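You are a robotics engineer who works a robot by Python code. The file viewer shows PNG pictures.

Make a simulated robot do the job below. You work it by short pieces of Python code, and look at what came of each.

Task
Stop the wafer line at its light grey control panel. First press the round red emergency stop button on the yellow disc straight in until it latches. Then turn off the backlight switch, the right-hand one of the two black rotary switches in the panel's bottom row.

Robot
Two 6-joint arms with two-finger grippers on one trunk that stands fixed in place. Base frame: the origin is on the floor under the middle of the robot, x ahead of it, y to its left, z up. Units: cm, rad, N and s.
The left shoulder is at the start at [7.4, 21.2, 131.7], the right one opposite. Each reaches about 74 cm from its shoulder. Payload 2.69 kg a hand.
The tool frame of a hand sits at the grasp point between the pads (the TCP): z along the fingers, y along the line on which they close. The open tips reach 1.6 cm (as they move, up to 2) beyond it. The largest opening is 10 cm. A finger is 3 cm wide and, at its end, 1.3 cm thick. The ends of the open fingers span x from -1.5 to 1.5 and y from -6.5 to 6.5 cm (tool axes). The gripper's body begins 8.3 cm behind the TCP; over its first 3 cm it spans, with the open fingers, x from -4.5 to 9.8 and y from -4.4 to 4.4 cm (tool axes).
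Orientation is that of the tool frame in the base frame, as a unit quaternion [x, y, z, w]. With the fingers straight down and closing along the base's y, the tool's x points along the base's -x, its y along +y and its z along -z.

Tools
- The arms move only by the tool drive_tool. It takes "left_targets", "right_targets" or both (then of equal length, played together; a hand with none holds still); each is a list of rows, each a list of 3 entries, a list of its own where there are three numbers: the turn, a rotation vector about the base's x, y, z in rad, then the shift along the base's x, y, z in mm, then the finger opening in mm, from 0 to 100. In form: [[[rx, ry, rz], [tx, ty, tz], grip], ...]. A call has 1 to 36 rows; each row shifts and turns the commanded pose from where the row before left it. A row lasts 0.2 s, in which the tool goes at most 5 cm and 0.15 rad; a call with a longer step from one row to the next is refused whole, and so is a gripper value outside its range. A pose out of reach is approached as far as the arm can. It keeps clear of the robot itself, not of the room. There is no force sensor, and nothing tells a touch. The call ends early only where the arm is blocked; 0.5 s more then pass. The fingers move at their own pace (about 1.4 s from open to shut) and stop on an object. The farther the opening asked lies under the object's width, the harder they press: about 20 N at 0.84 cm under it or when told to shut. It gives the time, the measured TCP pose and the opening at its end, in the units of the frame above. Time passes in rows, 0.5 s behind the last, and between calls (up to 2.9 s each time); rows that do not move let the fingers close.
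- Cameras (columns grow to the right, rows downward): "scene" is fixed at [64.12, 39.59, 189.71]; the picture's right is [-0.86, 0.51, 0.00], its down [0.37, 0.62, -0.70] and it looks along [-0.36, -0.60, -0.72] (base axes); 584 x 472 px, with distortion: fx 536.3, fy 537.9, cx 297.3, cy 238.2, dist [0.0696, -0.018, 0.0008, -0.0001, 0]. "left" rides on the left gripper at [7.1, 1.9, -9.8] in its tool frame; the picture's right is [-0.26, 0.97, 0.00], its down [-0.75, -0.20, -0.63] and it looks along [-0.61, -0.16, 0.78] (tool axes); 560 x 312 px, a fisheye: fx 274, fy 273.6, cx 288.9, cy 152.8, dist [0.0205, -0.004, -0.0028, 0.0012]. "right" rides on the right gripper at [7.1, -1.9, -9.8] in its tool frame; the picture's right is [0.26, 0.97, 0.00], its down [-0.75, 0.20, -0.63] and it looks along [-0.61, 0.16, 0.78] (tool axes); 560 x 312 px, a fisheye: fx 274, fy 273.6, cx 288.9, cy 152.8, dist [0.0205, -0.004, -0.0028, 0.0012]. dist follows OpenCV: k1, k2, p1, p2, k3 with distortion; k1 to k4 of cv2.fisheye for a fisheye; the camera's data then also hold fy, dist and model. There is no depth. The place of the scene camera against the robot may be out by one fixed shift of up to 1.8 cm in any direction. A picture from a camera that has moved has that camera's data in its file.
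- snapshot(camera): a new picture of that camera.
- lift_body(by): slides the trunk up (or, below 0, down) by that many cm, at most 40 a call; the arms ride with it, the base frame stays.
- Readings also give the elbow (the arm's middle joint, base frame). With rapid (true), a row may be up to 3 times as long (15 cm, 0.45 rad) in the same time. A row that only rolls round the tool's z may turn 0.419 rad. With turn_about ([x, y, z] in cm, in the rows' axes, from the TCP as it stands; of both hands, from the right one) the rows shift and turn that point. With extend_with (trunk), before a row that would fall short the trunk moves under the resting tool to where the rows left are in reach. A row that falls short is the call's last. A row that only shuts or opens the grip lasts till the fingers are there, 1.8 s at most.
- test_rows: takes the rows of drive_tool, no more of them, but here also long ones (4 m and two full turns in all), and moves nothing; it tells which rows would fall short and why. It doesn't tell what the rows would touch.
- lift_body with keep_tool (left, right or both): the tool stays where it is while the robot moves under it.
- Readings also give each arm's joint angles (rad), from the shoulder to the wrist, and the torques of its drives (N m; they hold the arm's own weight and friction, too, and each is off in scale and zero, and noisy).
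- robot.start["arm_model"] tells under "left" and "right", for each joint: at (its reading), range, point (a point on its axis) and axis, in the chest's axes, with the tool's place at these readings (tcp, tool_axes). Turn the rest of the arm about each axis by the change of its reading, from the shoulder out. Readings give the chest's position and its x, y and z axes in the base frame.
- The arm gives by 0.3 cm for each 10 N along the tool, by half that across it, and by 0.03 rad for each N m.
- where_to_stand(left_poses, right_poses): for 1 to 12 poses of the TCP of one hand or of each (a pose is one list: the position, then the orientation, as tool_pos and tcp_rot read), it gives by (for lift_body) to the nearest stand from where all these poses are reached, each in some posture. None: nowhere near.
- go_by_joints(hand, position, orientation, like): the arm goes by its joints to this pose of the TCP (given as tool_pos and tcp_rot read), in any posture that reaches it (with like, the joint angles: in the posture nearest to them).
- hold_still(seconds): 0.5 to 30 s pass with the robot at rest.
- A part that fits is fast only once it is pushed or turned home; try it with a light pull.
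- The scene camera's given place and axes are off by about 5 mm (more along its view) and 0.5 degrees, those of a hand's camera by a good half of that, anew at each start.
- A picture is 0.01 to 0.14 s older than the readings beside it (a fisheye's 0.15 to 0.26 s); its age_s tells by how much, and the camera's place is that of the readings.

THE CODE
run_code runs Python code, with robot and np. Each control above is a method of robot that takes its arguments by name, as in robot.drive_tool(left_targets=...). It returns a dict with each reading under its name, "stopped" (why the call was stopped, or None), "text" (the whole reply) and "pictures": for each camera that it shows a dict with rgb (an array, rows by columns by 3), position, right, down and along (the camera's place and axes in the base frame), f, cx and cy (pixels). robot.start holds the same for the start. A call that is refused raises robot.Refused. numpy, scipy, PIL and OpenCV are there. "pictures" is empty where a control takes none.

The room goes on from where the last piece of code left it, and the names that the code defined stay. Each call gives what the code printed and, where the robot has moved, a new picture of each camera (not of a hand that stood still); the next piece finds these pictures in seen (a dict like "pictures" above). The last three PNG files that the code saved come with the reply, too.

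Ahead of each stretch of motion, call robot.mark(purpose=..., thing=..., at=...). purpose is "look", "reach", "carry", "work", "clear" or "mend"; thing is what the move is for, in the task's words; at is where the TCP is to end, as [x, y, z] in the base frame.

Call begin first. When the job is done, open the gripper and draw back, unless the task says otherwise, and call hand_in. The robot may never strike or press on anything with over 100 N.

Request:
begin()

```text
The code runs in /workdir/runs/start0.
t: 0.0
left_tool_pos: [26.93, 28.78, 128.56]
left_tcp_rot: [0.0, 1.0, 0.0, 0.0]
left_opening: 9.99
left_joint angles: [0.204, 2.309, 0.0, 2.114, -0.824, 1.393, -2.684]
left_joint torques: [4.1, 6.02, 0.16, -3.34, 0.87, -0.04, 0.0]
left_elbow: [7.46, 42.09, 151.25]
right_tool_pos: [23.34, -29.99, 134.9]
right_tcp_rot: [-0.001, 1.0, 0.0, 0.0]
right_opening: 10.0
right_joint angles: [0.534, 2.182, 0.0, 2.019, -0.787, 1.778, -2.609]
right_joint torques: [3.63, 5.9, -0.25, -2.79, 0.79, 0.03, 0.02]
right_elbow: [5.93, -44.62, 148.24]
trunk travel left (down, up): [-87.5, 6.5]
chest position: [-0.03, -0.1, 131.79]
chest axes: [[1.0, 0.0, -0.0001], [0.0, 1.0, 0.0], [0.0001, 0.0, 1.0]]
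at 0 s; pictures: scene, right, left
```

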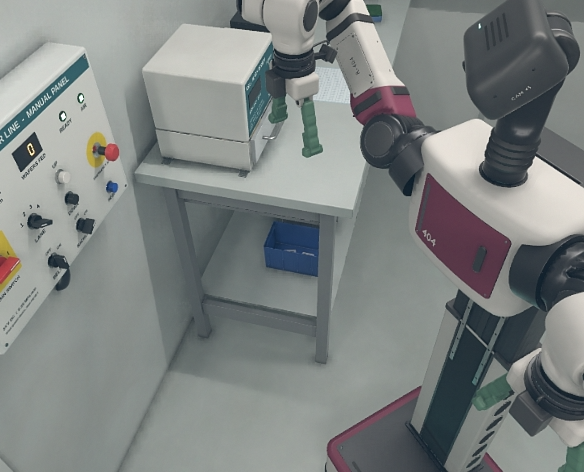

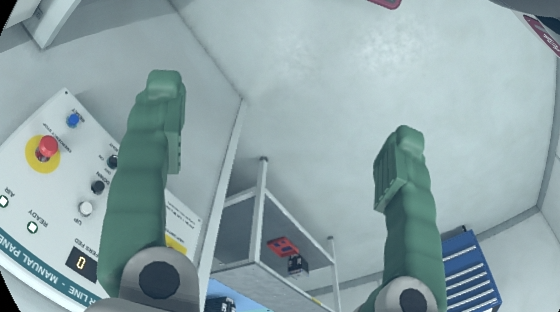

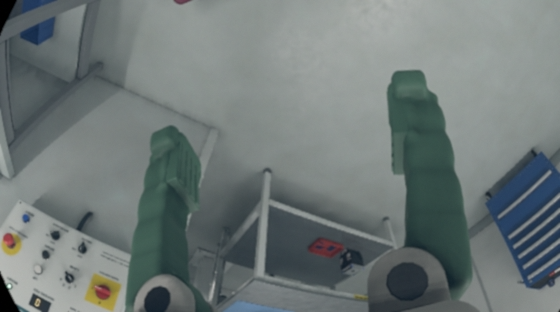

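```python
import cv2, numpy as np
from PIL import Image
S=robot.start
print(S.keys())
for k,v in S['pictures'].items():
    print(k,{a:b for a,b in v.items() if a!='rgb'})
print(S['arm_model'])
def crop(img,box,s,name):
    x0,y0,x1,y1=box
    im=cv2.resize(img[y0:y1,x0:x1],None,fx=s,fy=s,interpolation=cv2.INTER_CUBIC)
    Image.fromarray(im).save(name)
P0=S['pictures']
crop(P0['scene']['rgb'],(0,30,160,370),4,'a.png')
crop(P0['right']['rgb'],(0,70,220,312),5,'b.png')
crop(P0['left']['rgb'],(0,185,160,312),7,'c.png')
```

```text
dict_keys(['stopped', 'text', 't', 'left_tool_pos', 'left_tcp_rot', 'left_opening', 'left_joint angles', 'left_joint torques', 'left_elbow', 'right_tool_pos', 'right_tcp_rot', 'right_opening', 'right_joint angles', 'right_joint torques', 'right_elbow', 'trunk travel left (down, up)', 'chest position', 'chest axes', 'pictures', 'arm_model'])
scene {'position': array([ 64.12,  39.59, 189.71]), 'right': array([-0.8591,  0.5117,  0.    ]), 'down': array([ 0.367 ,  0.6162, -0.6968]), 'along': array([-0.3566, -0.5987, -0.7173]), 'f': 536.3, 'cx': 297.3, 'cy': 238.2, 'fy': 537.9, 'dist': array([ 0.0696, -0.018 ,  0.0008, -0.0001,  0.    ]), 'model': 'radial', 'age_s': 0.099}
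right {'position': array([ 16.46, -31.83, 144.7 ]), 'right': array([-2.596e-01,  9.657e-01,  3.000e-04]), 'down': array([0.75  , 0.2014, 0.63  ]), 'along': array([ 0.6084,  0.1637, -0.7766]), 'f': 274.0, 'cx': 288.9, 'cy': 152.8, 'fy': 273.6, 'dist': array([ 0.0205, -0.004 , -0.0028,  0.0012]), 'model': 'fisheye', 'age_s': 0.219}
left {'position': array([ 19.99,  30.42, 138.38]), 'right': array([2.586e-01, 9.660e-01, 1.000e-04]), 'down': array([ 0.75  , -0.2008,  0.6303]), 'along': array([ 0.6089, -0.1629, -0.7764]), 'f': 274.0, 'cx': 288.9, 'cy': 152.8, 'fy': 273.6, 'dist': array([ 0.0205, -0.004 , -0.0028,  0.0012]), 'model': 'fisheye', 'age_s': 0.188}
{'left': {'at': [0.2042, 2.30872, 0.0, 2.11359, -0.82327, 1.3926, -2.68397], 'range': [[-1.15192, 2.96706], [-0.40143, 2.56563], [0.0, 0.0], [0.03491, 2.51327], [-2.86234, 2.86234], [-2.00713, 2.00713], [-3.00197, 3.00197]], 'point': [[6.99, 14.8, 0.01], [7.38, 21.21, 0.04], [6.63, 27.62, 5.78], [7.6, 42.41, 19.69], [15.44, 40.8, 20.2], [27.05, 28.73, 17.36], [27.05, 28.73, 11.86]], 'axis': [[0.0, -0.9553, -0.2955], [0.9792, -0.0599, 0.1939], [0.0, 0.0, 0.0], [0.1838, 0.6672, -0.7218], [-0.8829, 0.4348, 0.1772], [0.4418, 0.8971, 0.0], [-0.0001, 0.0001, 1.0]], 'slides': [False, False, False, False, False, False, False], 'tcp': [27.05, 28.73, -3.14], 'tool_axes': [[-1.0, 0.0, -0.0001], [0.0, 1.0, -0.0001], [0.0001, -0.0001, -1.0]]}, 'right': {'at': [0.5332, 2.18131, 0.0, 2.02004, -0.78697, 1.77797, -2.60944], 'range': [[-1.15192, 2.96706], [-0.40143, 2.56563], [0.0, 0.0], [0.03491, 2.51327], [-2.86234, 2.86234], [-2.00713, 2.00713], [-3.00197, 3.00197]], 'point': [[6.99, -14.8, 0.01], [7.96, -21.15, 0.26], [6.62, -28.32, 4.86], [5.86, -44.66, 16.92], [12.85, -42.81, 20.37], [23.46, -29.95, 23.67], [23.46, -29.95, 18.17]],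 'axis': [[0.0, -0.9553, 0.2955], [-0.8611, -0.1502, -0.4857], [0.0, 0.0, 0.0], [-0.4841, 0.5342, 0.6931], [0.8432, 0.4966, 0.2061], [-0.5075, 0.8616, 0.0001], [0.0003, 0.0003, -1.0]], 'slides': [False, False, False, False, False, False, False], 'tcp': [23.47, -29.95, 3.17], 'tool_axes': [[-1.0, -0.0001, -0.0003], [-0.0001, 1.0, 0.0003], [0.0003, 0.0003, -1.0]]}}
at 0 s; pictures: a.png, b.png, c.png
```

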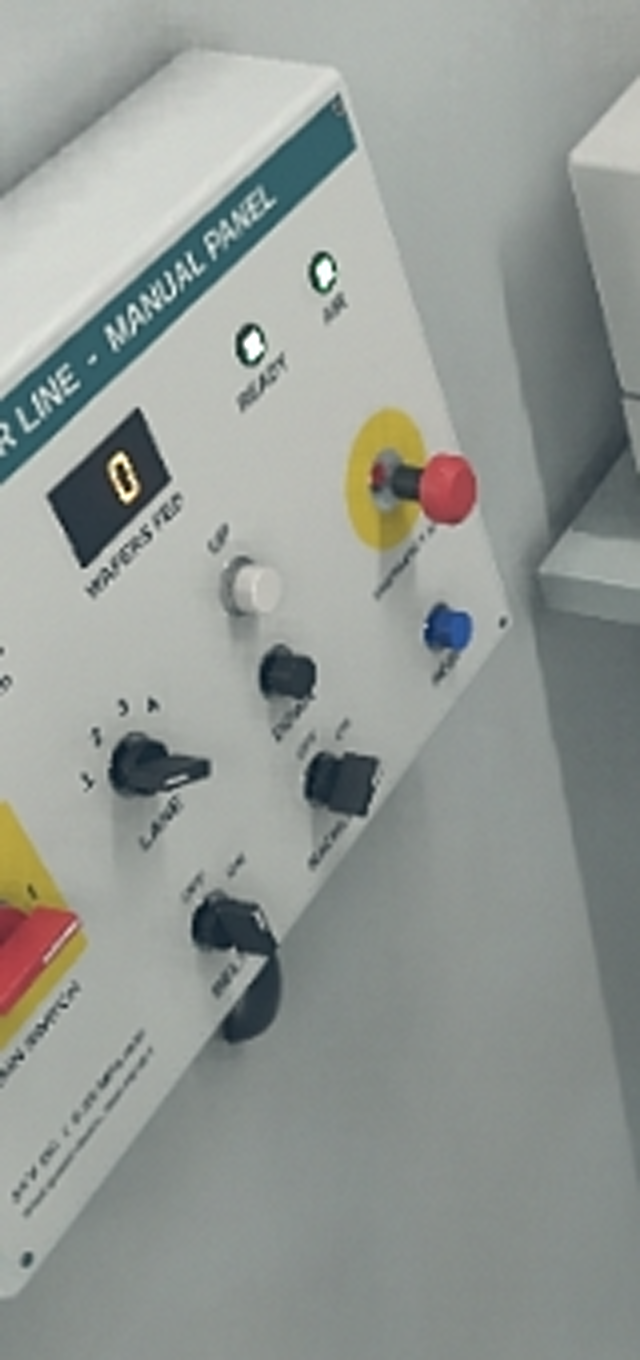

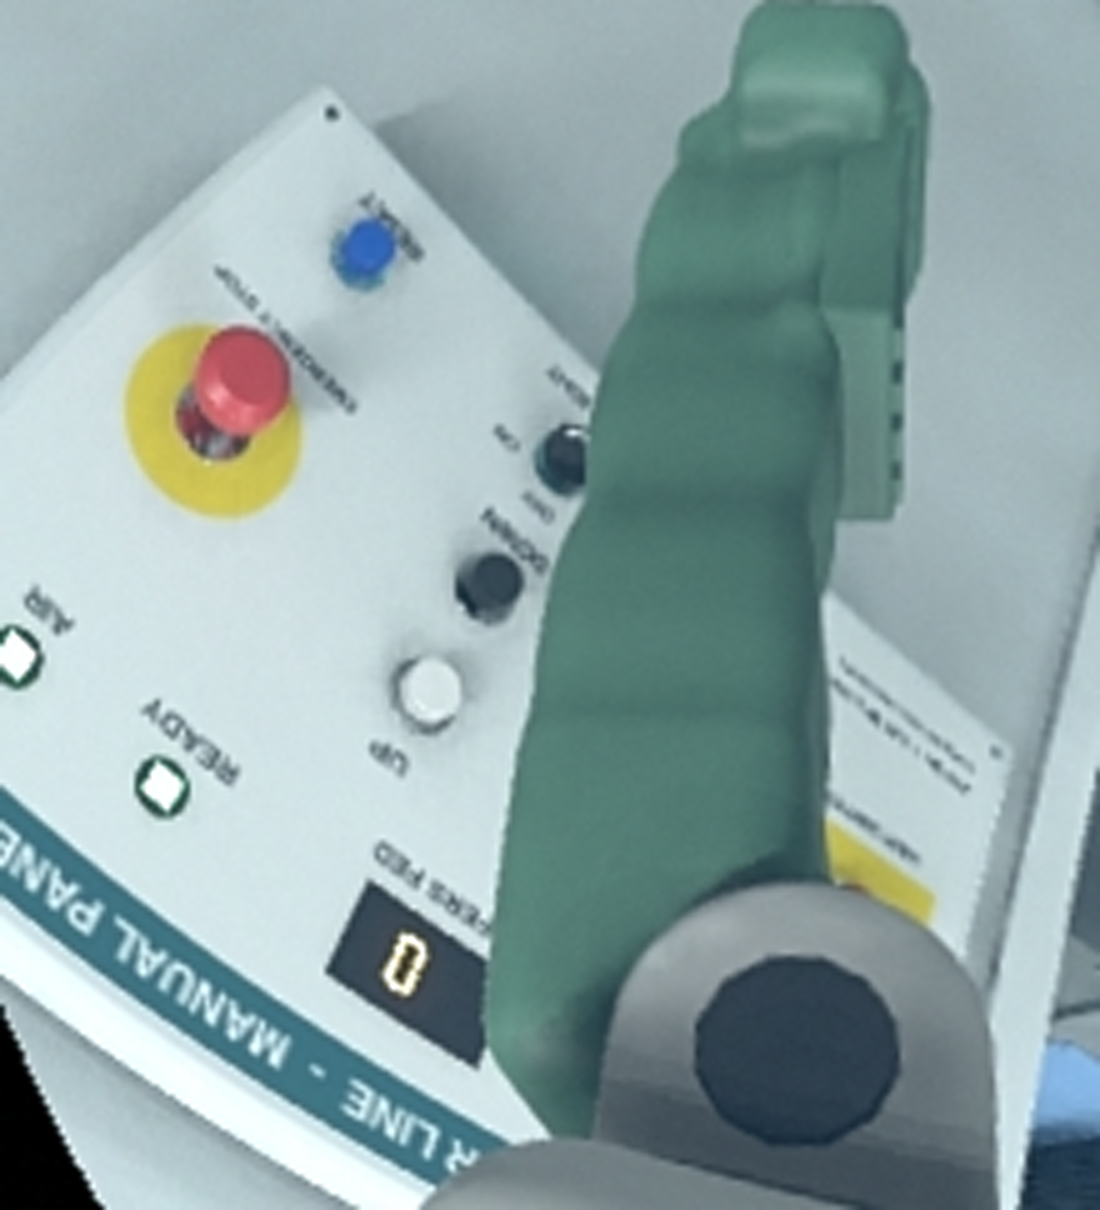

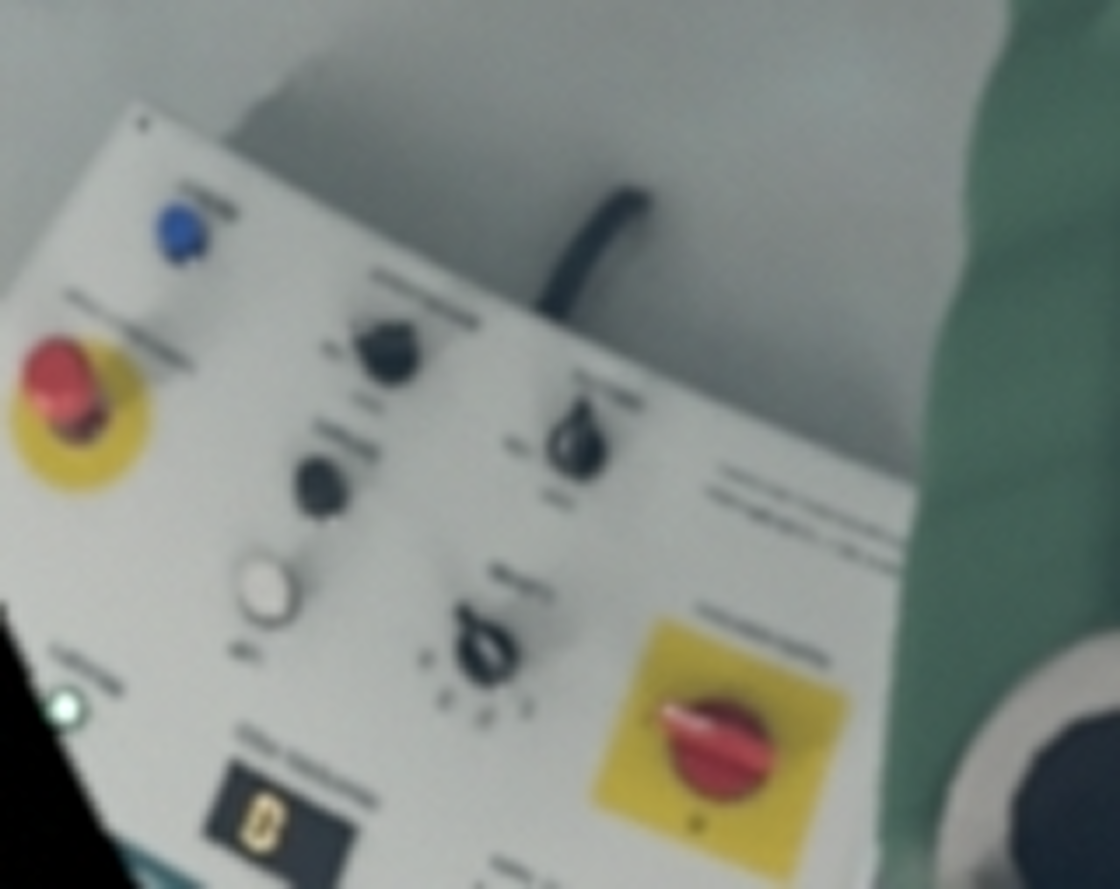

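```python
def ray(c,uv):
    K=np.array([[c['f'],0,c['cx']],[0,c['fy'],c['cy']],[0,0,1.]])
    p=np.array(uv,float).reshape(1,1,2)
    if c['model']=='fisheye':
        xd=(uv[0]-c['cx'])/c['f']; yd=(uv[1]-c['cy'])/c['fy']
        rd=np.hypot(xd,yd); k=c['dist']; th=rd
        for i in range(20):
            f=th*(1+k[0]*th**2+k[1]*th**4+k[2]*th**6+k[3]*th**8)-rd
            df=1+3*k[0]*th**2+5*k[1]*th**4+7*k[2]*th**6+9*k[3]*th**8
            th-=f/df
        v=np.array([np.sin(th)*xd/rd,np.sin(th)*yd/rd,np.cos(th)])
    else:
        q=cv2.undistortPoints(p,K,np.array(c['dist']))[0,0]
        v=np.array([q[0],q[1],1.])
    d=v[0]*c['right']+v[1]*c['down']+v[2]*c['along']
    return np.array(c['position'],float),d/np.linalg.norm(d)
def proj(c,X):
    X=np.atleast_2d(np.array(X,float))-c['position']
    v=np.stack([X@c['right'],X@c['down'],X@c['along']],1)
    k=c['dist']
    if c['model']=='fisheye':
        r=np.hypot(v[:,0],v[:,1]); th=np.arctan2(r,v[:,2])
        rd=th*(1+k[0]*th**2+k[1]*th**4+k[2]*th**6+k[3]*th**8)
        return np.stack([c['cx']+c['f']*rd*v[:,0]/r,c['cy']+c['fy']*rd*v[:,1]/r],1)
    x=v[:,0]/v[:,2]; y=v[:,1]/v[:,2]; r2=x*x+y*y
    g=1+k[0]*r2+k[1]*r2**2+k[4]*r2**3
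    xd=x*g+2*k[2]*x*y+k[3]*(r2+2*x*x); yd=y*g+k[2]*(r2+2*y*y)+2*k[3]*x*y
    return np.stack([c['cx']+c['f']*xd,c['cy']+c['fy']*yd],1)
def tri(rays):
    A=np.zeros((3,3));b=np.zeros(3)
    for o,d in rays:
        M=np.eye(3)-np.outer(d,d);A+=M;b+=M@o
    X=np.linalg.solve(A,b)
    return X,[round(float(np.linalg.norm(np.cross(X-o,d))),2) for o,d in rays]
def unc(p,org,s): return (org[0]+(p[0]+.5)/s-.5, org[1]+(p[1]+.5)/s-.5)
A_=lambda p:unc(p,(0,30),4); B_=lambda p:unc(p,(0,70),5); C_=lambda p:unc(p,(0,185),7)
F={
'screwBR':[(503,622),(331,113),(143,123)],
'ready':[(251,345),(162,787),(65,707)],
'air':[(323,272),(16,657),None],
'yellow':[(386,478),(213,421),(81,415)],
'estop_top':[(456,489),(246,372),(57,370)],
'reset_top':[(457,630),(368,246),(180,228)],
'up_top':[(262,589),(431,688),(266,585)],
'down_top':[(299,675),(494,580),(319,483)],
'disp_BR':[(171,480),(368,880),(235,759)],
'disp_TR':[(139,407),(326,971),(202,833)],
'disp_TL':[(48,494),(478,1067),None],
'disp_BL':[(83,568),None,(359,828)],
'zero':[(123,478),(405,966),(262,822)],
'screwBL':[(27,1259),(995,751),None],
'bl_on':[(342,730),(506,438),(332,350)],
'bl_off':[(307,744),(538,507),(369,404)],
'bl_base':[(326,778),(566,461),(391,355)],
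'belt_base':[(214,920),None,(578,452)],
'lane_base':[(136,764),None,(488,655)],
'mainBR':[(88,940),None,(662,617)],
}
T={}
for k,(a,b,c) in F.items():
    rs=[]
    if a: rs.append(ray(P0['scene'],A_(a)))
    if b: rs.append(ray(P0['right'],B_(b)))
    if c: rs.append(ray(P0['left'],C_(c)))
    X,e=tri(rs);T[k]=X
    s=''
    if b and c: 
        X2,e2=tri(rs[-2:]); s=f'hands {X2.round(2)} {e2}'
    print(k,X.round(2),e,s)
```

```text
screwBR [ 47.59 -74.81  99.66] [0.22, 0.24, 0.06] hands [ 47.71 -75.12  99.59] [0.12, 0.12]
ready [ 56.41 -66.25 127.91] [0.25, 0.18, 0.28] hands [ 56.06 -65.93 128.08] [0.15, 0.15]
air [ 51.6  -71.08 127.96] [0.11, 0.11] 
yellow [ 51.93 -70.89 114.99] [0.15, 0.21, 0.14] hands [ 51.94 -70.97 115.04] [0.16, 0.16]
estop_top [ 48.86 -67.98 114.85] [0.07, 0.21, 0.17] hands [ 48.87 -68.03 114.86] [0.19, 0.19]
reset_top [ 51.02 -69.97 104.02] [0.23, 0.24, 0.03] hands [ 51.17 -70.28 103.96] [0.1, 0.1]
up_top [ 60.57 -60.6  117.83] [0.24, 0.24, 0.17] hands [ 60.49 -60.63 117.95] [0.17, 0.17]
down_top [ 60.55 -60.52 111.97] [0.27, 0.22, 0.06] hands [ 60.63 -60.71 112.02] [0.07, 0.07]
disp_BR [ 62.51 -60.21 125.75] [0.28, 0.19, 0.15] hands [ 62.4  -60.23 125.88] [0.08, 0.08]
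disp_TR [ 62.51 -60.29 129.77] [0.19, 0.19, 0.23] hands [ 62.24 -60.11 129.89] [0.16, 0.16]
disp_TL [ 67.61 -55.34 129.76] [0.12, 0.12] 
disp_BL [ 67.4  -55.46 125.65] [0.37, 0.37] 
zero [ 64.28 -58.29 127.82] [0.38, 0.22, 0.37] hands [ 63.8  -58.01 128.05] [0.16, 0.16]
screwBL [ 82.38 -40.58  99.17] [0.23, 0.23] 
bl_on [ 59.31 -63.42 105.12] [0.34, 0.2, 0.24] hands [ 59.13 -63.39 105.35] [0.12, 0.12]
bl_off [ 61.42 -61.21 106.77] [0.29, 0.2, 0.15] hands [ 61.36 -61.28 106.9 ] [0.1, 0.1]
bl_base [ 61.18 -61.16 103.96] [0.22, 0.13, 0.13] hands [ 61.1  -61.19 104.09] [0.06, 0.06]
belt_base [ 69.   -53.32 104.01] [0.27, 0.27] 
lane_base [ 69.05 -53.43 115.39] [0.26, 0.26] 
mainBR [ 74.14 -48.64 109.92] [0.22, 0.22]
at 0 s; pictures: none, as the robot has not moved
```

```python
pl=np.array([T[k] for k in ['screwBR','screwBL','yellow','disp_BR','disp_TR','disp_TL','disp_BL','zero','bl_on','bl_off','mainBR']])
c0=pl.mean(0);U,Sv,Vt=np.linalg.svd(pl-c0);n=Vt[2]*np.sign(Vt[2][1]);print(n,np.degrees(np.arctan2(n[1],n[0])),((pl-c0)@n).round(2))
n[2]=0;n/=np.linalg.norm(n)
up=np.array([0,0,1.]);rt=np.cross(up,n) # right as seen from the front
print('rt',rt)
O=T['yellow']-n*((T['yellow']-c0)@n)
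for k in T: print(k,np.round([(T[k]-O)@rt,(T[k]-O)@up,(T[k]-O)@n],2))
def rectify(c,u0,u1,v0,v1,s,h=0.,O_=None):
    O_=O if O_ is None else O_
    us=np.arange(u0,u1,1/s);vs=np.arange(v1,v0,-1/s)
    Ug,Vg=np.meshgrid(us,vs)
    X=O_+Ug[...,None]*rt+Vg[...,None]*up+h*n
    p=proj(c,X.reshape(-1,3)).reshape(*Ug.shape,2).astype(np.float32)
    return cv2.remap(c['rgb'],p[...,0],p[...,1],cv2.INTER_CUBIC)
for k,f in zip(['scene','right','left'],'abc'):
    Image.fromarray(rectify(P0[k],-46,10,-19,23,20)).save(f+'.png')
```

```text
[-0.70299424  0.71119134  0.00244428] 134.66789806931405 [ 0.08 -0.04 -0.15  0.03 -0.01 -0.08 -0.03  0.16 -0.05  0.04  0.05]
rt [-0.71119346 -0.70299634  0.        ]
screwBR [  5.84 -15.33   0.12]
ready [-6.45 12.91  0.  ]
air [ 0.37 12.96 -0.06]
yellow [ 0.    0.   -0.15]
estop_top [ 0.14 -0.14  4.08]
reset_top [  0.   -10.97   1.15]
up_top [-13.38   2.84   1.09]
down_top [-13.42  -3.02   1.17]
disp_BR [-1.503e+01  1.076e+01  1.000e-02]
disp_TR [-14.97  14.78  -0.05]
disp_TL [-22.08  14.76  -0.12]
disp_BL [-21.84  10.66  -0.05]
zero [-17.64  12.82   0.13]
screwBL [-42.97 -15.82   0.  ]
bl_on [-10.49  -9.87  -0.02]
bl_off [-13.55  -8.22   0.07]
bl_base [-13.41 -11.03   0.27]
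belt_base [-24.49 -10.98   0.35]
lane_base [-24.45   0.4    0.24]
mainBR [-31.43  -5.07   0.06]
at 0 s; pictures: a.png, b.png, c.png
```

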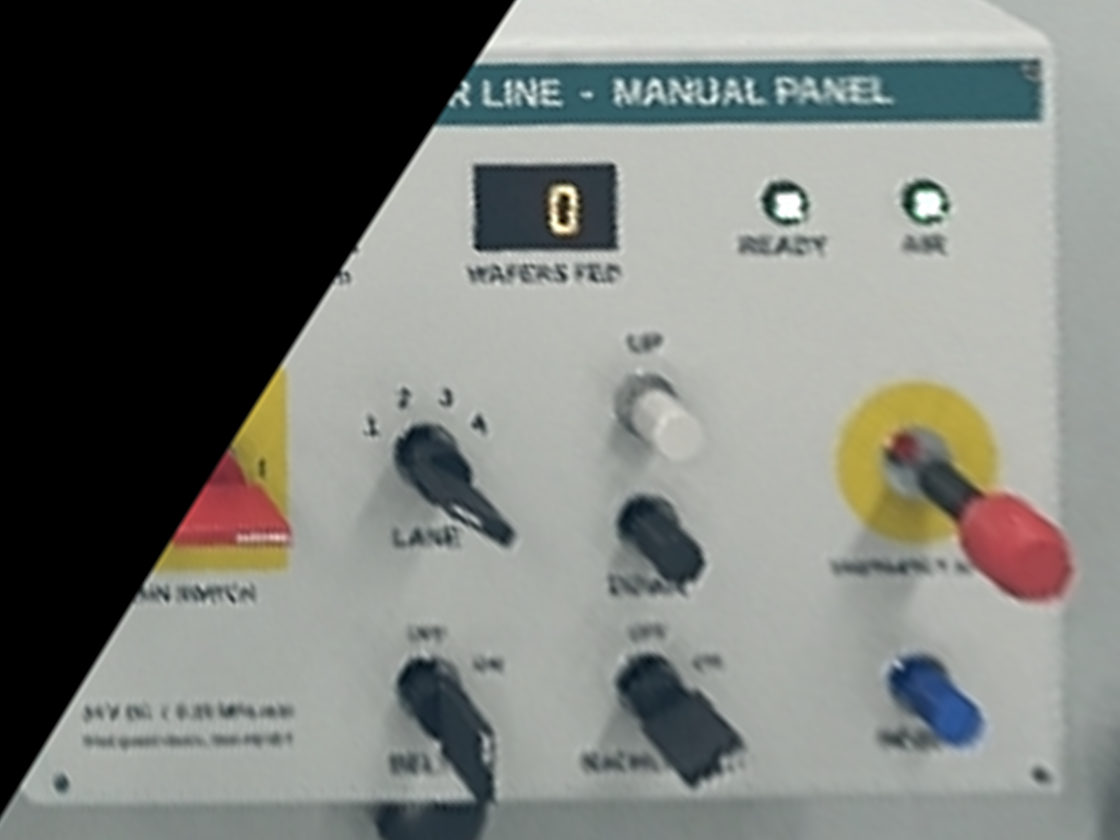

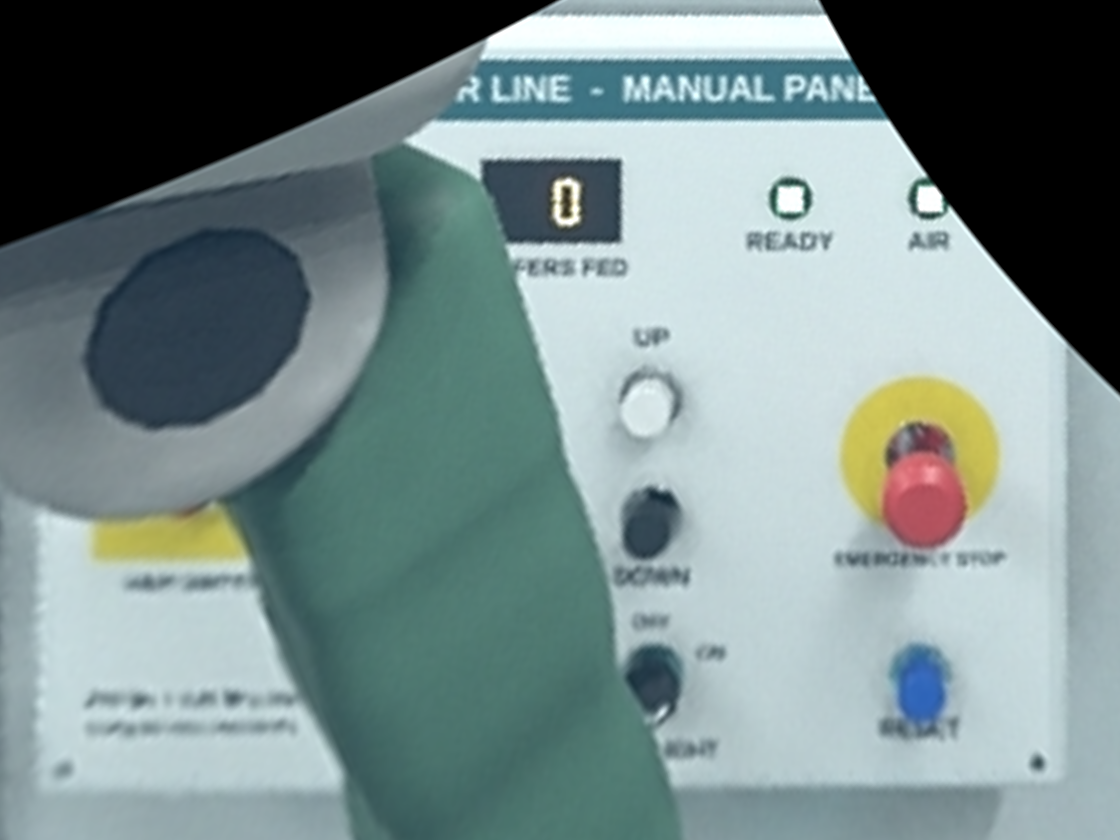

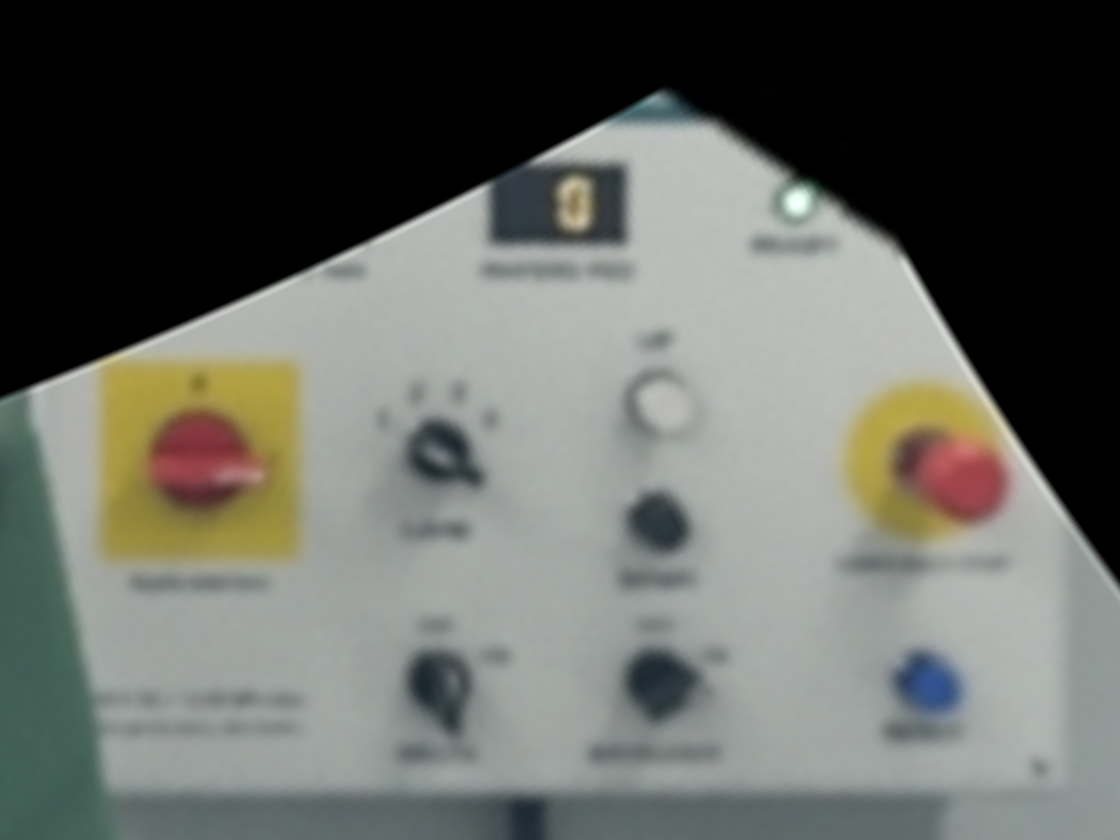

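```python
from scipy.spatial.transform import Rotation as R, Slerp
from scipy.optimize import least_squares
AM=S['arm_model']['right']
def fk(q,chest=np.array([-0.03,-0.1,131.79]),full=False):
    Rm=np.eye(3);t=np.zeros(3);pts=[]
    for i in range(7):
        p=np.array(AM['point'][i]);a=np.array(AM['axis'][i],float)
        pts.append(Rm@p+t+chest)
        if np.linalg.norm(a)<.5: continue
        Ri=R.from_rotvec(a/np.linalg.norm(a)*(q[i]-AM['at'][i])).as_matrix()
        t=t+Rm@(p-Ri@p);Rm=Rm@Ri
    pos=Rm@np.array(AM['tcp'])+t+chest
    ax=Rm@np.array(AM['tool_axes']).T
    return (pos,ax,pts) if full else (pos,ax)
idx=[0,1,3,4,5,6]
def ik(pos,Rm,q0,chest=np.array([-0.03,-0.1,131.79])):
    def f(x):
        q=np.zeros(7);q[idx]=x
        p,a=fk(q,chest)
        return np.r_[(p-pos)/20,R.from_matrix(a@Rm.T).as_rotvec()]
    r=least_squares(f,np.array(q0)[idx]);q=np.zeros(7);q[idx]=r.x
    return q,np.linalg.norm(r.fun)
def toolR(cw):
    # fingers into the panel; cw=0: camera below the hand; cw>0: rolled clockwise as seen from the front
    z=-n;x=-up;y=np.cross(z,x)
    return R.from_rotvec(z*np.radians(cw)).as_matrix()@np.stack([x,y,z],1)
def pan(u,v,h): return O+u*rt+v*up+h*n
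def simpath(way,q0,chest=np.array([-0.03,-0.1,131.79]),N=8,show=True):
    q=np.array(q0);p0,R0=fk(q,chest)
    for p1,R1 in way:
        sl=Slerp([0,1],R.from_matrix([R0,R1]))
        for s in np.linspace(0,1,N+1)[1:]:
            q,e=ik(p0+(p1-p0)*s,sl(s).as_matrix(),q,chest)
            if show: print(round(s,2),q.round(2),round(e,3),fk(q,chest,True)[2][3].round(0))
        p0,R0=p1,R1
        if show: print()
    return q
q0=S['right_joint angles']
for cw in [0,65,-115]:
    print('cw',cw, 'angle',R.from_matrix(toolR(cw)@fk(q0)[1].T).magnitude())
    simpath([(pan(0,0,14),toolR(cw)),(pan(0,0,4),toolR(cw)),(pan(-13.4,-11,8),toolR(65 if cw>=0 else -115)),(pan(-13.4,-11,2),toolR(65 if cw>=0 else -115)),(pan(-13.4,-11,2),toolR(0 if cw>=0 else -180))],q0,N=4)
for a,b in [(65,0),(-115,-180)]:
    ps=[list(pan(0,0,4))+list(R.from_matrix(toolR(b)).as_quat()),list(pan(-13.4,-11,2))+list(R.from_matrix(toolR(a)).as_quat()),list(pan(-13.4,-11,2))+list(R.from_matrix(toolR(b)).as_quat())]
    try: print(robot.where_to_stand(right_poses=[[float(x) for x in p] for p in ps])['text'])
    except Exception as ex: print(ex)
```

```text
cw 0 angle 1.7180166694652566
0.25 [ 0.67  1.85  0.    2.12 -1.35  1.91 -2.32] 0.174 [ 11. -48. 142.]
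0.5 [ 0.13  2.1   0.    2.32 -1.94  1.37 -1.83] 0.295 [  9. -46. 147.]
0.75 [-0.61  2.3   0.    2.29 -2.91  1.21 -0.84] 0.118 [ 15. -44. 148.]
1.0 [-0.26  1.34  0.    1.93 -3.52  1.08 -1.39] 0.0 [  5. -49. 125.]

0.25 [-0.19  1.3   0.    1.82 -3.51  0.98 -1.44] 0.0 [  6. -49. 124.]
0.5 [-0.1   1.26  0.    1.69 -3.51  0.88 -1.49] 0.0 [  8. -49. 123.]
0.75 [-0.01  1.23  0.    1.55 -3.5   0.77 -1.55] 0.0 [  9. -48. 122.]
1.0 [ 0.09  1.19  0.    1.4  -3.51  0.66 -1.6 ] 0.0 [ 11. -48. 121.]

0.25 [ 0.13  1.05  0.    1.42 -3.61  0.7  -1.37] 0.0 [ 13. -46. 118.]
0.5 [ 0.18  0.92  0.    1.42 -3.72  0.72 -1.12] 0.0 [ 14. -44. 115.]
0.75 [ 0.22  0.78  0.    1.38 -3.86  0.73 -0.84] 0.0 [ 16. -41. 113.]
1.0 [ 0.28  0.64  0.    1.31 -4.02  0.72 -0.52] 0.0 [ 18. -38. 111.]

0.25 [ 0.33  0.65  0.    1.21 -4.05  0.68 -0.48] 0.0 [ 19. -38. 111.]
0.5 [ 0.39  0.65  0.    1.11 -4.1   0.63 -0.43] 0.0 [ 20. -38. 112.]
0.75 [ 0.46  0.65  0.    0.98 -4.17  0.58 -0.36] 0.0 [ 22. -37. 113.]
1.0 [ 0.55  0.64  0.    0.82 -4.29  0.53 -0.24] 0.0 [ 24. -37. 114.]

0.25 [ 0.55  0.64  0.    0.82 -4.29  0.53 -0.53] 0.0 [ 24. -37. 114.]
0.5 [ 0.55  0.64  0.    0.82 -4.3   0.53 -0.81] 0.0 [ 24. -37. 114.]
0.75 [ 0.55  0.64  0.    0.82 -4.3   0.53 -1.09] 0.0 [ 24. -37. 114.]
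1.0 [ 0.55  0.64  0.    0.82 -4.3   0.53 -1.38] 0.0 [ 24. -37. 114.]

cw 65 angle 2.307975588328144
0.25 [ 0.66  1.84  0.    2.04 -1.29  1.84 -2.13] 0.301 [ 11. -48. 142.]
0.5 [-0.25  2.52  0.    2.62 -2.52  1.1  -0.36] 0.459 [ 14. -38. 154.]
0.75 [-0.79  2.28  0.    2.32 -3.27  1.31  0.24] 0.187 [ 16. -45. 146.]
1.0 [-1.52  2.91  0.    1.67 -2.9   1.42  1.34] 0.0 [ 30. -35. 136.]

0.25 [-1.55  2.91  0.    1.54 -2.9   1.31  1.33] 0.0 [ 30. -35. 136.]
0.5 [-1.6   2.91  0.    1.39 -2.9   1.2   1.32] 0.0 [ 30. -36. 135.]
0.75 [-1.66  2.91  0.    1.22 -2.88  1.08  1.32] 0.0 [ 30. -36. 133.]
1.0 [-1.75  2.92  0.    1.01 -2.86  0.95  1.32] 0.0 [ 29. -36. 131.]

0.25 [-1.8   3.03  0.    0.95 -2.72  0.95  1.27] 0.0 [ 30. -34. 129.]
0.5 [-1.86  3.13  0.    0.85 -2.59  0.93  1.2 ] 0.0 [ 31. -32. 127.]
0.75 [-1.94  3.22  0.    0.69 -2.44  0.9   1.09] 0.0 [ 30. -30. 124.]
1.0 [-2.06  3.3   0.    0.44 -2.27  0.84  0.91] 0.0 [ 29. -29. 121.]

0.25 [-2.24  3.26  0.    0.   -2.03  0.66  0.62] 0.005 [ 26. -31. 117.]
0.5 [-2.22  3.24  0.    0.   -2.02  0.6   0.6 ] 0.056 [ 26. -32. 118.]
0.75 [-2.21  3.22  0.   -0.   -2.01  0.56  0.59] 0.109 [ 26. -32. 118.]
1.0 [-2.2   3.2   0.   -0.   -1.99  0.51  0.57] 0.163 [ 26. -32. 119.]

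0.25 [-2.2   3.2   0.   -0.   -1.99  0.51  0.28] 0.163 [ 26. -32. 119.]
0.5 [-2.2   3.2   0.   -0.   -1.99  0.51 -0.  ] 0.163 [ 26. -32. 119.]
0.75 [-2.2   3.2   0.   -0.   -1.99  0.51 -0.28] 0.163 [ 26. -32. 119.]
1.0 [-2.2   3.2   0.   -0.   -1.99  0.51 -0.57] 0.163 [ 26. -32. 119.]

cw -115 angle 1.9036202921083025
0.25 [ 0.36  2.2   0.    2.1  -1.25  1.67 -2.87] 0.0 [  7. -44. 149.]
0.5 [ 0.09  2.16  0.    2.23 -1.84  1.49 -2.91] 0.0 [  9. -45. 148.]
0.75 [-0.77  2.7   0.    2.17 -2.55  1.15 -2.15] 0.0 [ 22. -36. 151.]
1.0 [-1.52  2.91  0.    1.67 -2.9   1.42 -1.8 ] 0.0 [ 30. -35. 136.]

0.25 [-1.55  2.91  0.    1.54 -2.9   1.31 -1.81] 0.0 [ 30. -35. 136.]
0.5 [-1.6   2.91  0.    1.39 -2.9   1.2  -1.82] 0.0 [ 30. -36. 135.]
0.75 [-1.66  2.91  0.    1.22 -2.88  1.08 -1.82] 0.0 [ 30. -36. 133.]
1.0 [-1.75  2.92  0.    1.01 -2.86  0.95 -1.82] 0.0 [ 29. -36. 131.]

0.25 [-1.8   3.03  0.    0.95 -2.72  0.95 -1.87] 0.0 [ 30. -34. 129.]
0.5 [-1.86  3.13  0.    0.85 -2.59  0.93 -1.94] 0.0 [ 31. -32. 127.]
0.75 [-1.94  3.22  0.    0.69 -2.44  0.9  -2.06] 0.0 [ 30. -30. 124.]
1.0 [-2.06  3.3   0.    0.44 -2.27  0.84 -2.24] 0.0 [ 29. -29. 121.]

0.25 [-2.24  3.26  0.    0.   -2.03  0.66 -2.52] 0.005 [ 26. -31. 117.]
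0.5 [-2.22  3.24  0.    0.   -2.02  0.6  -2.54] 0.056 [ 26. -32. 118.]
0.75 [-2.21  3.22  0.   -0.   -2.01  0.56 -2.56] 0.109 [ 26. -32. 118.]
1.0 [-2.2   3.2   0.   -0.   -1.99  0.51 -2.58] 0.163 [ 26. -32. 119.]

0.25 [-2.2   3.2   0.   -0.   -1.99  0.51 -2.86] 0.163 [ 26. -32. 119.]
0.5 [-2.2   3.2   0.   -0.   -1.99  0.51 -3.14] 0.163 [ 26. -32. 119.]
0.75 [-2.2   3.2   0.   -0.   -1.99  0.51 -3.43] 0.163 [ 26. -32. 119.]
1.0 [-2.2   3.2   0.   -0.   -1.99  0.51 -3.71] 0.163 [ 26. -32. 119.]

by: -20.0
by: -20.0
at 0 s; pictures: scene
```

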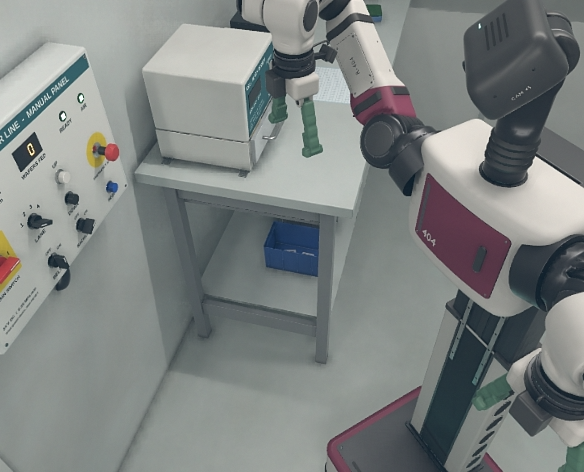

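```python
rng=np.array(AM['range'])
def margin(q): return min(min(q[i]-rng[i,0],rng[i,1]-q[i]) for i in idx)
def allik(pos,Rm,chest,n_=40):
    rs=np.random.default_rng(0);sol=[]
    for _ in range(n_):
        q=rs.uniform(rng[:,0],rng[:,1]);q,e=ik(pos,Rm,q,chest)
        if e>1e-3: continue
        q=(q+np.pi)%(2*np.pi)-np.pi
        if margin(q)<0: continue
        if not any(np.abs(q-s).max()<.02 for s in sol): sol.append(q)
    return sol
for dz in [0,-10,-20,-28]:
    ch=np.array([-0.03,-0.1,131.79+dz])
    for a,b in [(65,0),(-115,-180)]:
        for q in allik(pan(0,0,14),toolR(b),ch,24):
            qs=[q]
            for w in [(pan(0,0,4),toolR(b)),(pan(0,0,10),toolR(b)),(pan(-13.4,-11,9),toolR(a)),(pan(-13.4,-11,2.5),toolR(a)),(pan(-13.4,-11,2.5),toolR(b))]:
                qs.append(simpath([w],qs[-1],ch,N=3,show=False))
            print(dz,b,'m',round(min(margin(x) for x in qs),2),q.round(2),qs[1].round(2),qs[3].round(2),qs[-1].round(2))
```

```text
0 0 m 0.09 [-0.26  1.34  0.    1.93  2.76  1.08 -1.39] [ 0.09  1.19  0.    1.4   2.77  0.66 -1.6 ] [ 0.24  0.64  0.    1.37  2.28  0.75 -0.54] [ 0.51  0.64  0.    0.88  2.04  0.54 -1.42]
0 0 m -0.95 [-0.24  0.96  0.    1.65 -0.8  -0.8   1.83] [ 0.11  0.95  0.    1.08 -0.98 -0.46  1.99] [ 0.28  0.54  0.    0.88 -1.52 -0.6   3.3 ] [ 0.63  0.64  0.    0.22 -2.1  -0.54  2.82]
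0 -180 m 0.19 [-0.24  0.96  0.    1.65 -0.8  -0.8  -1.31] [ 0.11  0.95  0.    1.08 -0.98 -0.46 -1.15] [ 0.28  0.54  0.    0.88 -1.52 -0.6   0.16] [ 0.63  0.64  0.    0.22 -2.1  -0.54 -0.33]
0 -180 m 0.09 [-0.26  1.34  0.    1.93  2.76  1.08  1.75] [0.09 1.19 0.   1.4  2.77 0.66 1.54] [0.24 0.64 0.   1.37 2.28 0.75 2.6 ] [0.51 0.64 0.   0.88 2.04 0.54 1.72]
-10 0 m 0.06 [-0.41  1.44  0.    1.89 -0.44 -1.04  1.96] [ 0.1   1.14  0.    1.38 -0.42 -0.64  1.55] [ 0.27  0.6   0.    1.31 -0.94 -0.72  2.65] [ 0.47  0.67  0.    0.86 -1.16 -0.52  1.81]
-10 0 m -1.43 [-0.86  1.96  0.    1.88 -0.37 -1.19  2.6 ] [-1.28  2.4   0.    1.3  -0.24 -0.89  3.21] [-1.55  2.94  0.    1.4   0.29 -1.18  4.43] [-1.77  2.96  0.    0.88  0.36 -0.84  3.27]
-10 -180 m 0.62 [-0.41  1.44  0.    1.89 -0.43 -1.04 -1.18] [ 0.1   1.14  0.    1.38 -0.42 -0.64 -1.59] [ 0.27  0.6   0.    1.31 -0.94 -0.72 -0.49] [ 0.47  0.67  0.    0.86 -1.16 -0.52 -1.33]
-10 -180 m -0.62 [-0.86  1.96  0.    1.88 -0.37 -1.19 -0.54] [-1.28  2.4   0.    1.3  -0.24 -0.89  0.06] [-1.55  2.94  0.    1.4   0.29 -1.18  1.29] [-1.77  2.96  0.    0.88  0.36 -0.84  0.13]
at 0 s; pictures: none, as the robot has not moved
```

```python
def topan(X): 
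    X=np.array(X)-O; return np.array([X@rt,X@up,X@n])
def jpath(qa,qb,ch,N=10):
    pa=fk(qa,ch)[0];pb=fk(qb,ch)[0];d=(pb-pa)/np.linalg.norm(pb-pa)
    for s in np.linspace(0,1,N+1):
        q=np.array(qa)*(1-s)+np.array(qb)*s
        p,a,pts=fk(q,ch,True)
        tips=[p+a@np.array([x,y,2]) for x in(-1.5,1.5) for y in (-6.5,6.5)]
        print(round(s,1),p.round(0),'z',a[:,2].round(2),'pan',topan(p).round(0),'tip h',round(min(topan(t)[2] for t in tips),1),'off line',round(np.linalg.norm(np.cross(p-pa,d)),1),'elb',pts[3].round(0))
for dz,tgt in [(0,(0,0,15)),(-8,(0,0,14)),(-8,(-3,0,16))]:
    ch=np.array([-0.03,-0.1,131.79+dz])
    q,e=ik(pan(*tgt),toolR(-180),[-0.24,0.96,0,1.65,-0.8,-0.8,-1.31],ch);print(dz,tgt,q.round(2),round(e,4))
    jpath(q0,q,ch)
for dz in [-4,-6,-8,-10,-12,-15]:
    ch=np.array([-0.03,-0.1,131.79+dz])
    print(dz,[ik(pan(-13.4,-11,2.),toolR(b),[0.47,0.67,0,0.86,-1.16,-0.52,-1.33+(b+180)/57],ch)[0].round(2) for b in (-115,-180)])
```

```text
0 (0, 0, 15) [-0.27  0.96  0.    1.7  -0.8  -0.83 -1.31] 0.0
0.0 [ 23. -30. 135.] z [ 0.  0. -1.] pan [-8. 20. 49.] tip h 43.2 off line 0.0 elb [  6. -45. 149.]
0.1 [ 29. -27. 134.] z [ 0.15  0.25 -0.96] pan [-14.  19.  47.] tip h 42.0 off line 6.2 elb [  8. -46. 146.]
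0.2 [ 34. -25. 133.] z [ 0.3   0.46 -0.83] pan [-19.  18.  45.] tip h 40.9 off line 11.7 elb [ 10. -48. 143.]
0.3 [ 39. -25. 134.] z [ 0.45  0.61 -0.65] pan [-24.  19.  42.] tip h 39.3 off line 16.4 elb [ 11. -49. 140.]
0.4 [ 44. -26. 134.] z [ 0.62  0.65 -0.44] pan [-26.  19.  37.] tip h 35.1 off line 20.1 elb [ 11. -50. 136.]
0.5 [ 48. -29. 134.] z [ 0.78  0.59 -0.23] pan [-27.  19.  32.] tip h 28.1 off line 22.3 elb [ 11. -50. 132.]
0.6 [ 51. -34. 133.] z [ 0.91  0.42 -0.06] pan [-25.  18.  27.] tip h 21.0 off line 22.8 elb [ 10. -50. 128.]
0.7 [ 52. -41. 131.] z [0.99 0.16 0.05] pan [-21.  16.  21.] tip h 15.1 off line 20.9 elb [  9. -49. 125.]
0.8 [ 51. -48. 126.] z [ 0.99 -0.14  0.09] pan [-16.  11.  17.] tip h 11.3 off line 16.4 elb [  8. -48. 121.]
0.9 [ 48. -55. 121.] z [ 0.89 -0.44  0.06] pan [-8.  6. 14.] tip h 10.4 off line 9.3 elb [  5. -47. 118.]
1.0 [ 41. -60. 115.] z [ 0.7  -0.71 -0.  ] pan [-0.  0. 15.] tip h 13.0 off line 0.0 elb [  3. -45. 115.]
-8 (0, 0, 14) [-0.34  1.29  0.    1.86 -0.5  -0.99 -1.29] 0.0
0.0 [ 23. -30. 127.] z [ 0.  0. -1.] pan [-8. 12. 49.] tip h 43.2 off line 0.0 elb [  6. -45. 141.]
0.1 [ 28. -27. 126.] z [ 0.14  0.25 -0.96] pan [-14.  11.  48.] tip h 42.8 off line 6.1 elb [  8. -46. 139.]
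0.2 [ 33. -24. 126.] z [ 0.28  0.46 -0.84] pan [-20.  11.  46.] tip h 42.3 off line 11.5 elb [  9. -47. 137.]
0.3 [ 38. -23. 127.] z [ 0.44  0.61 -0.67] pan [-24.  12.  43.] tip h 41.3 off line 16.1 elb [ 10. -48. 134.]
0.4 [ 43. -24. 128.] z [ 0.6   0.65 -0.46] pan [-26.  13.  40.] tip h 37.2 off line 19.8 elb [ 10. -49. 132.]
0.5 [ 47. -27. 129.] z [ 0.76  0.59 -0.26] pan [-27.  14.  35.] tip h 30.3 off line 22.1 elb [ 10. -50. 129.]
0.6 [ 50. -32. 128.] z [ 0.9   0.43 -0.09] pan [-26.  13.  29.] tip h 23.1 off line 22.6 elb [ 10. -50. 126.]
0.7 [ 52. -39. 127.] z [0.98 0.18 0.02] pan [-22.  12.  23.] tip h 16.7 off line 20.7 elb [  9. -50. 123.]
0.8 [ 51. -47. 124.] z [ 0.99 -0.13  0.06] pan [-16.   9.  18.] tip h 12.2 off line 16.2 elb [  8. -50. 121.]
0.9 [ 48. -54. 120.] z [ 0.9  -0.44  0.05] pan [-9.  5. 15.] tip h 10.5 off line 9.2 elb [  6. -50. 118.]
1.0 [ 42. -61. 115.] z [ 0.7  -0.71 -0.  ] pan [-0. -0. 14.] tip h 12.0 off line 0.0 elb [  4. -49. 116.]
-8 (-3, 0, 16) [-0.22  1.13  0.    1.97 -0.5  -1.08 -1.53] 0.0
0.0 [ 23. -30. 127.] z [ 0.  0. -1.] pan [-8. 12. 49.] tip h 43.2 off line 0.0 elb [  6. -45. 141.]
0.1 [ 28. -26. 126.] z [ 0.14  0.26 -0.95] pan [-15.  11.  48.] tip h 42.9 off line 6.3 elb [  8. -46. 138.]
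0.2 [ 33. -23. 126.] z [ 0.29  0.5  -0.82] pan [-20.  11.  47.] tip h 42.8 off line 11.8 elb [  9. -48. 136.]
0.3 [ 38. -22. 127.] z [ 0.44  0.66 -0.62] pan [-24.  12.  45.] tip h 42.1 off line 16.5 elb [ 10. -49. 133.]
0.4 [ 42. -22. 129.] z [ 0.59  0.71 -0.38] pan [-27.  14.  41.] tip h 39.8 off line 20.1 elb [ 11. -49. 130.]
0.5 [ 46. -25. 131.] z [ 0.75  0.65 -0.14] pan [-28.  16.  37.] tip h 33.1 off line 22.4 elb [ 11. -50. 127.]
0.6 [ 49. -30. 131.] z [0.88 0.47 0.04] pan [-27.  16.  31.] tip h 25.9 off line 22.8 elb [ 11. -50. 123.]
0.7 [ 51. -36. 129.] z [0.97 0.2  0.16] pan [-23.  14.  25.] tip h 19.3 off line 21.0 elb [ 10. -50. 120.]
0.8 [ 51. -44. 126.] z [ 0.98 -0.11  0.18] pan [-18.  11.  20.] tip h 14.5 off line 16.5 elb [  9. -49. 117.]
0.9 [ 48. -51. 121.] z [ 0.89 -0.44  0.12] pan [-11.   6.  17.] tip h 12.5 off line 9.3 elb [  7. -49. 114.]
1.0 [ 43. -57. 115.] z [ 0.7  -0.71 -0.  ] pan [-3.  0. 16.] tip h 14.0 off line 0.0 elb [  5. -47. 111.]
-4 [array([ 0.54,  0.66,  0.  ,  0.51, -1.72, -0.47,  0.41]), array([ 0.54,  0.66,  0.  ,  0.51, -1.72, -0.47, -0.72])]
-6 [array([ 0.51,  0.66,  0.  ,  0.63, -1.53, -0.47,  0.21]), array([ 0.51,  0.66,  0.  ,  0.63, -1.53, -0.47, -0.93])]
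-8 [array([ 0.5 ,  0.67,  0.  ,  0.73, -1.35, -0.48,  0.02]), array([ 0.5 ,  0.67,  0.  ,  0.73, -1.35, -0.48, -1.11])]
-10 [array([ 0.49,  0.67,  0.  ,  0.82, -1.19, -0.5 , -0.15]), array([ 0.49,  0.67,  0.  ,  0.82, -1.19, -0.5 , -1.29])]
-12 [array([ 0.49,  0.68,  0.  ,  0.9 , -1.05, -0.53, -0.31]), array([ 0.49,  0.68,  0.  ,  0.9 , -1.05, -0.53, -1.45])]
-15 [array([ 0.51,  0.7 ,  0.  ,  1.  , -0.86, -0.58, -0.51]), array([ 0.51,  0.7 ,  0.  ,  1.  , -0.86, -0.58, -1.65])]
at 0 s; pictures: none, as the robot has not moved
```

```python
fl=lambda v:[float(x) for x in v]
ch=np.array([-0.03,-0.1,131.79-9])
tgt=pan(-3,0,16)
qq,e=ik(tgt,toolR(-180),[-0.24,0.96,0,1.65,-0.8,-0.8,-1.31],ch);print(qq.round(2),e)
robot.mark(purpose="reach",thing="emergency stop button",at=fl(pan(0,0,7)))
r=robot.lift_body(by=-9);print(r['text'])
try:
    r=robot.go_by_joints(hand="right",position=fl(tgt),orientation=fl(R.from_matrix(toolR(-180)).as_quat()),like=fl(qq));print(r['text'])
except robot.Refused as ex: print('refused',ex)
```

```text
[-0.23  1.17  0.    1.99 -0.46 -1.11 -1.52] 8.182665625059477e-15
t: 1.7
left_tool_pos: [26.99, 28.68, 119.6]
left_tcp_rot: [0.0, 1.0, 0.0, 0.0]
left_opening: 9.99
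left_joint angles: [0.206, 2.311, 0.0, 2.112, -0.82, 1.395, -2.686]
left_joint torques: [3.65, 5.59, 0.14, -3.12, 0.78, -0.13, 0.05]
left_elbow: [7.69, 42.53, 142.31]
right_tool_pos: [23.46, -30.03, 125.94]
right_tcp_rot: [-0.001, 1.0, 0.0, 0.0]
right_opening: 10.0
right_joint angles: [0.532, 2.183, 0.0, 2.018, -0.785, 1.778, -2.613]
right_joint torques: [4.03, 5.52, -0.24, -2.5, 0.68, -0.04, 0.06]
right_elbow: [5.83, -44.51, 139.53]
trunk travel left (down, up): [-78.5, 15.5]
chest position: [-0.02, 0.03, 122.76]
chest axes: [[1.0, 0.0, 0.0003], [0.0, 1.0, -0.0001], [-0.0003, 0.0001, 1.0]]
t: 5.7
left_tool_pos: [27.0, 28.7, 119.57]
left_tcp_rot: [0.0, 1.0, 0.0, 0.0]
left_opening: 9.99
left_joint angles: [0.206, 2.307, 0.0, 2.114, -0.824, 1.395, -2.683]
left_joint torques: [4.0, 6.45, 0.1, -3.41, 0.86, -0.06, 0.01]
left_elbow: [7.69, 42.53, 142.31]
right_tool_pos: [42.73, -57.3, 114.97]
right_tcp_rot: [0.654, -0.271, 0.651, 0.273]
right_opening: 10.0
right_joint angles: [-0.981, 2.145, 0.0, 1.977, -0.276, -1.356, -0.408]
right_joint torques: [5.6, 4.36, -0.26, -1.31, -0.16, -1.03, 0.08]
right_elbow: [13.19, -46.65, 133.84]
trunk travel left (down, up): [-78.5, 15.5]
chest position: [0.01, 0.01, 122.76]
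chest axes: [[1.0, 0.0, 0.0], [0.0, 1.0, 0.0001], [0.0, -0.0001, 1.0]]
at 6 s; pictures: scene, right, left
```

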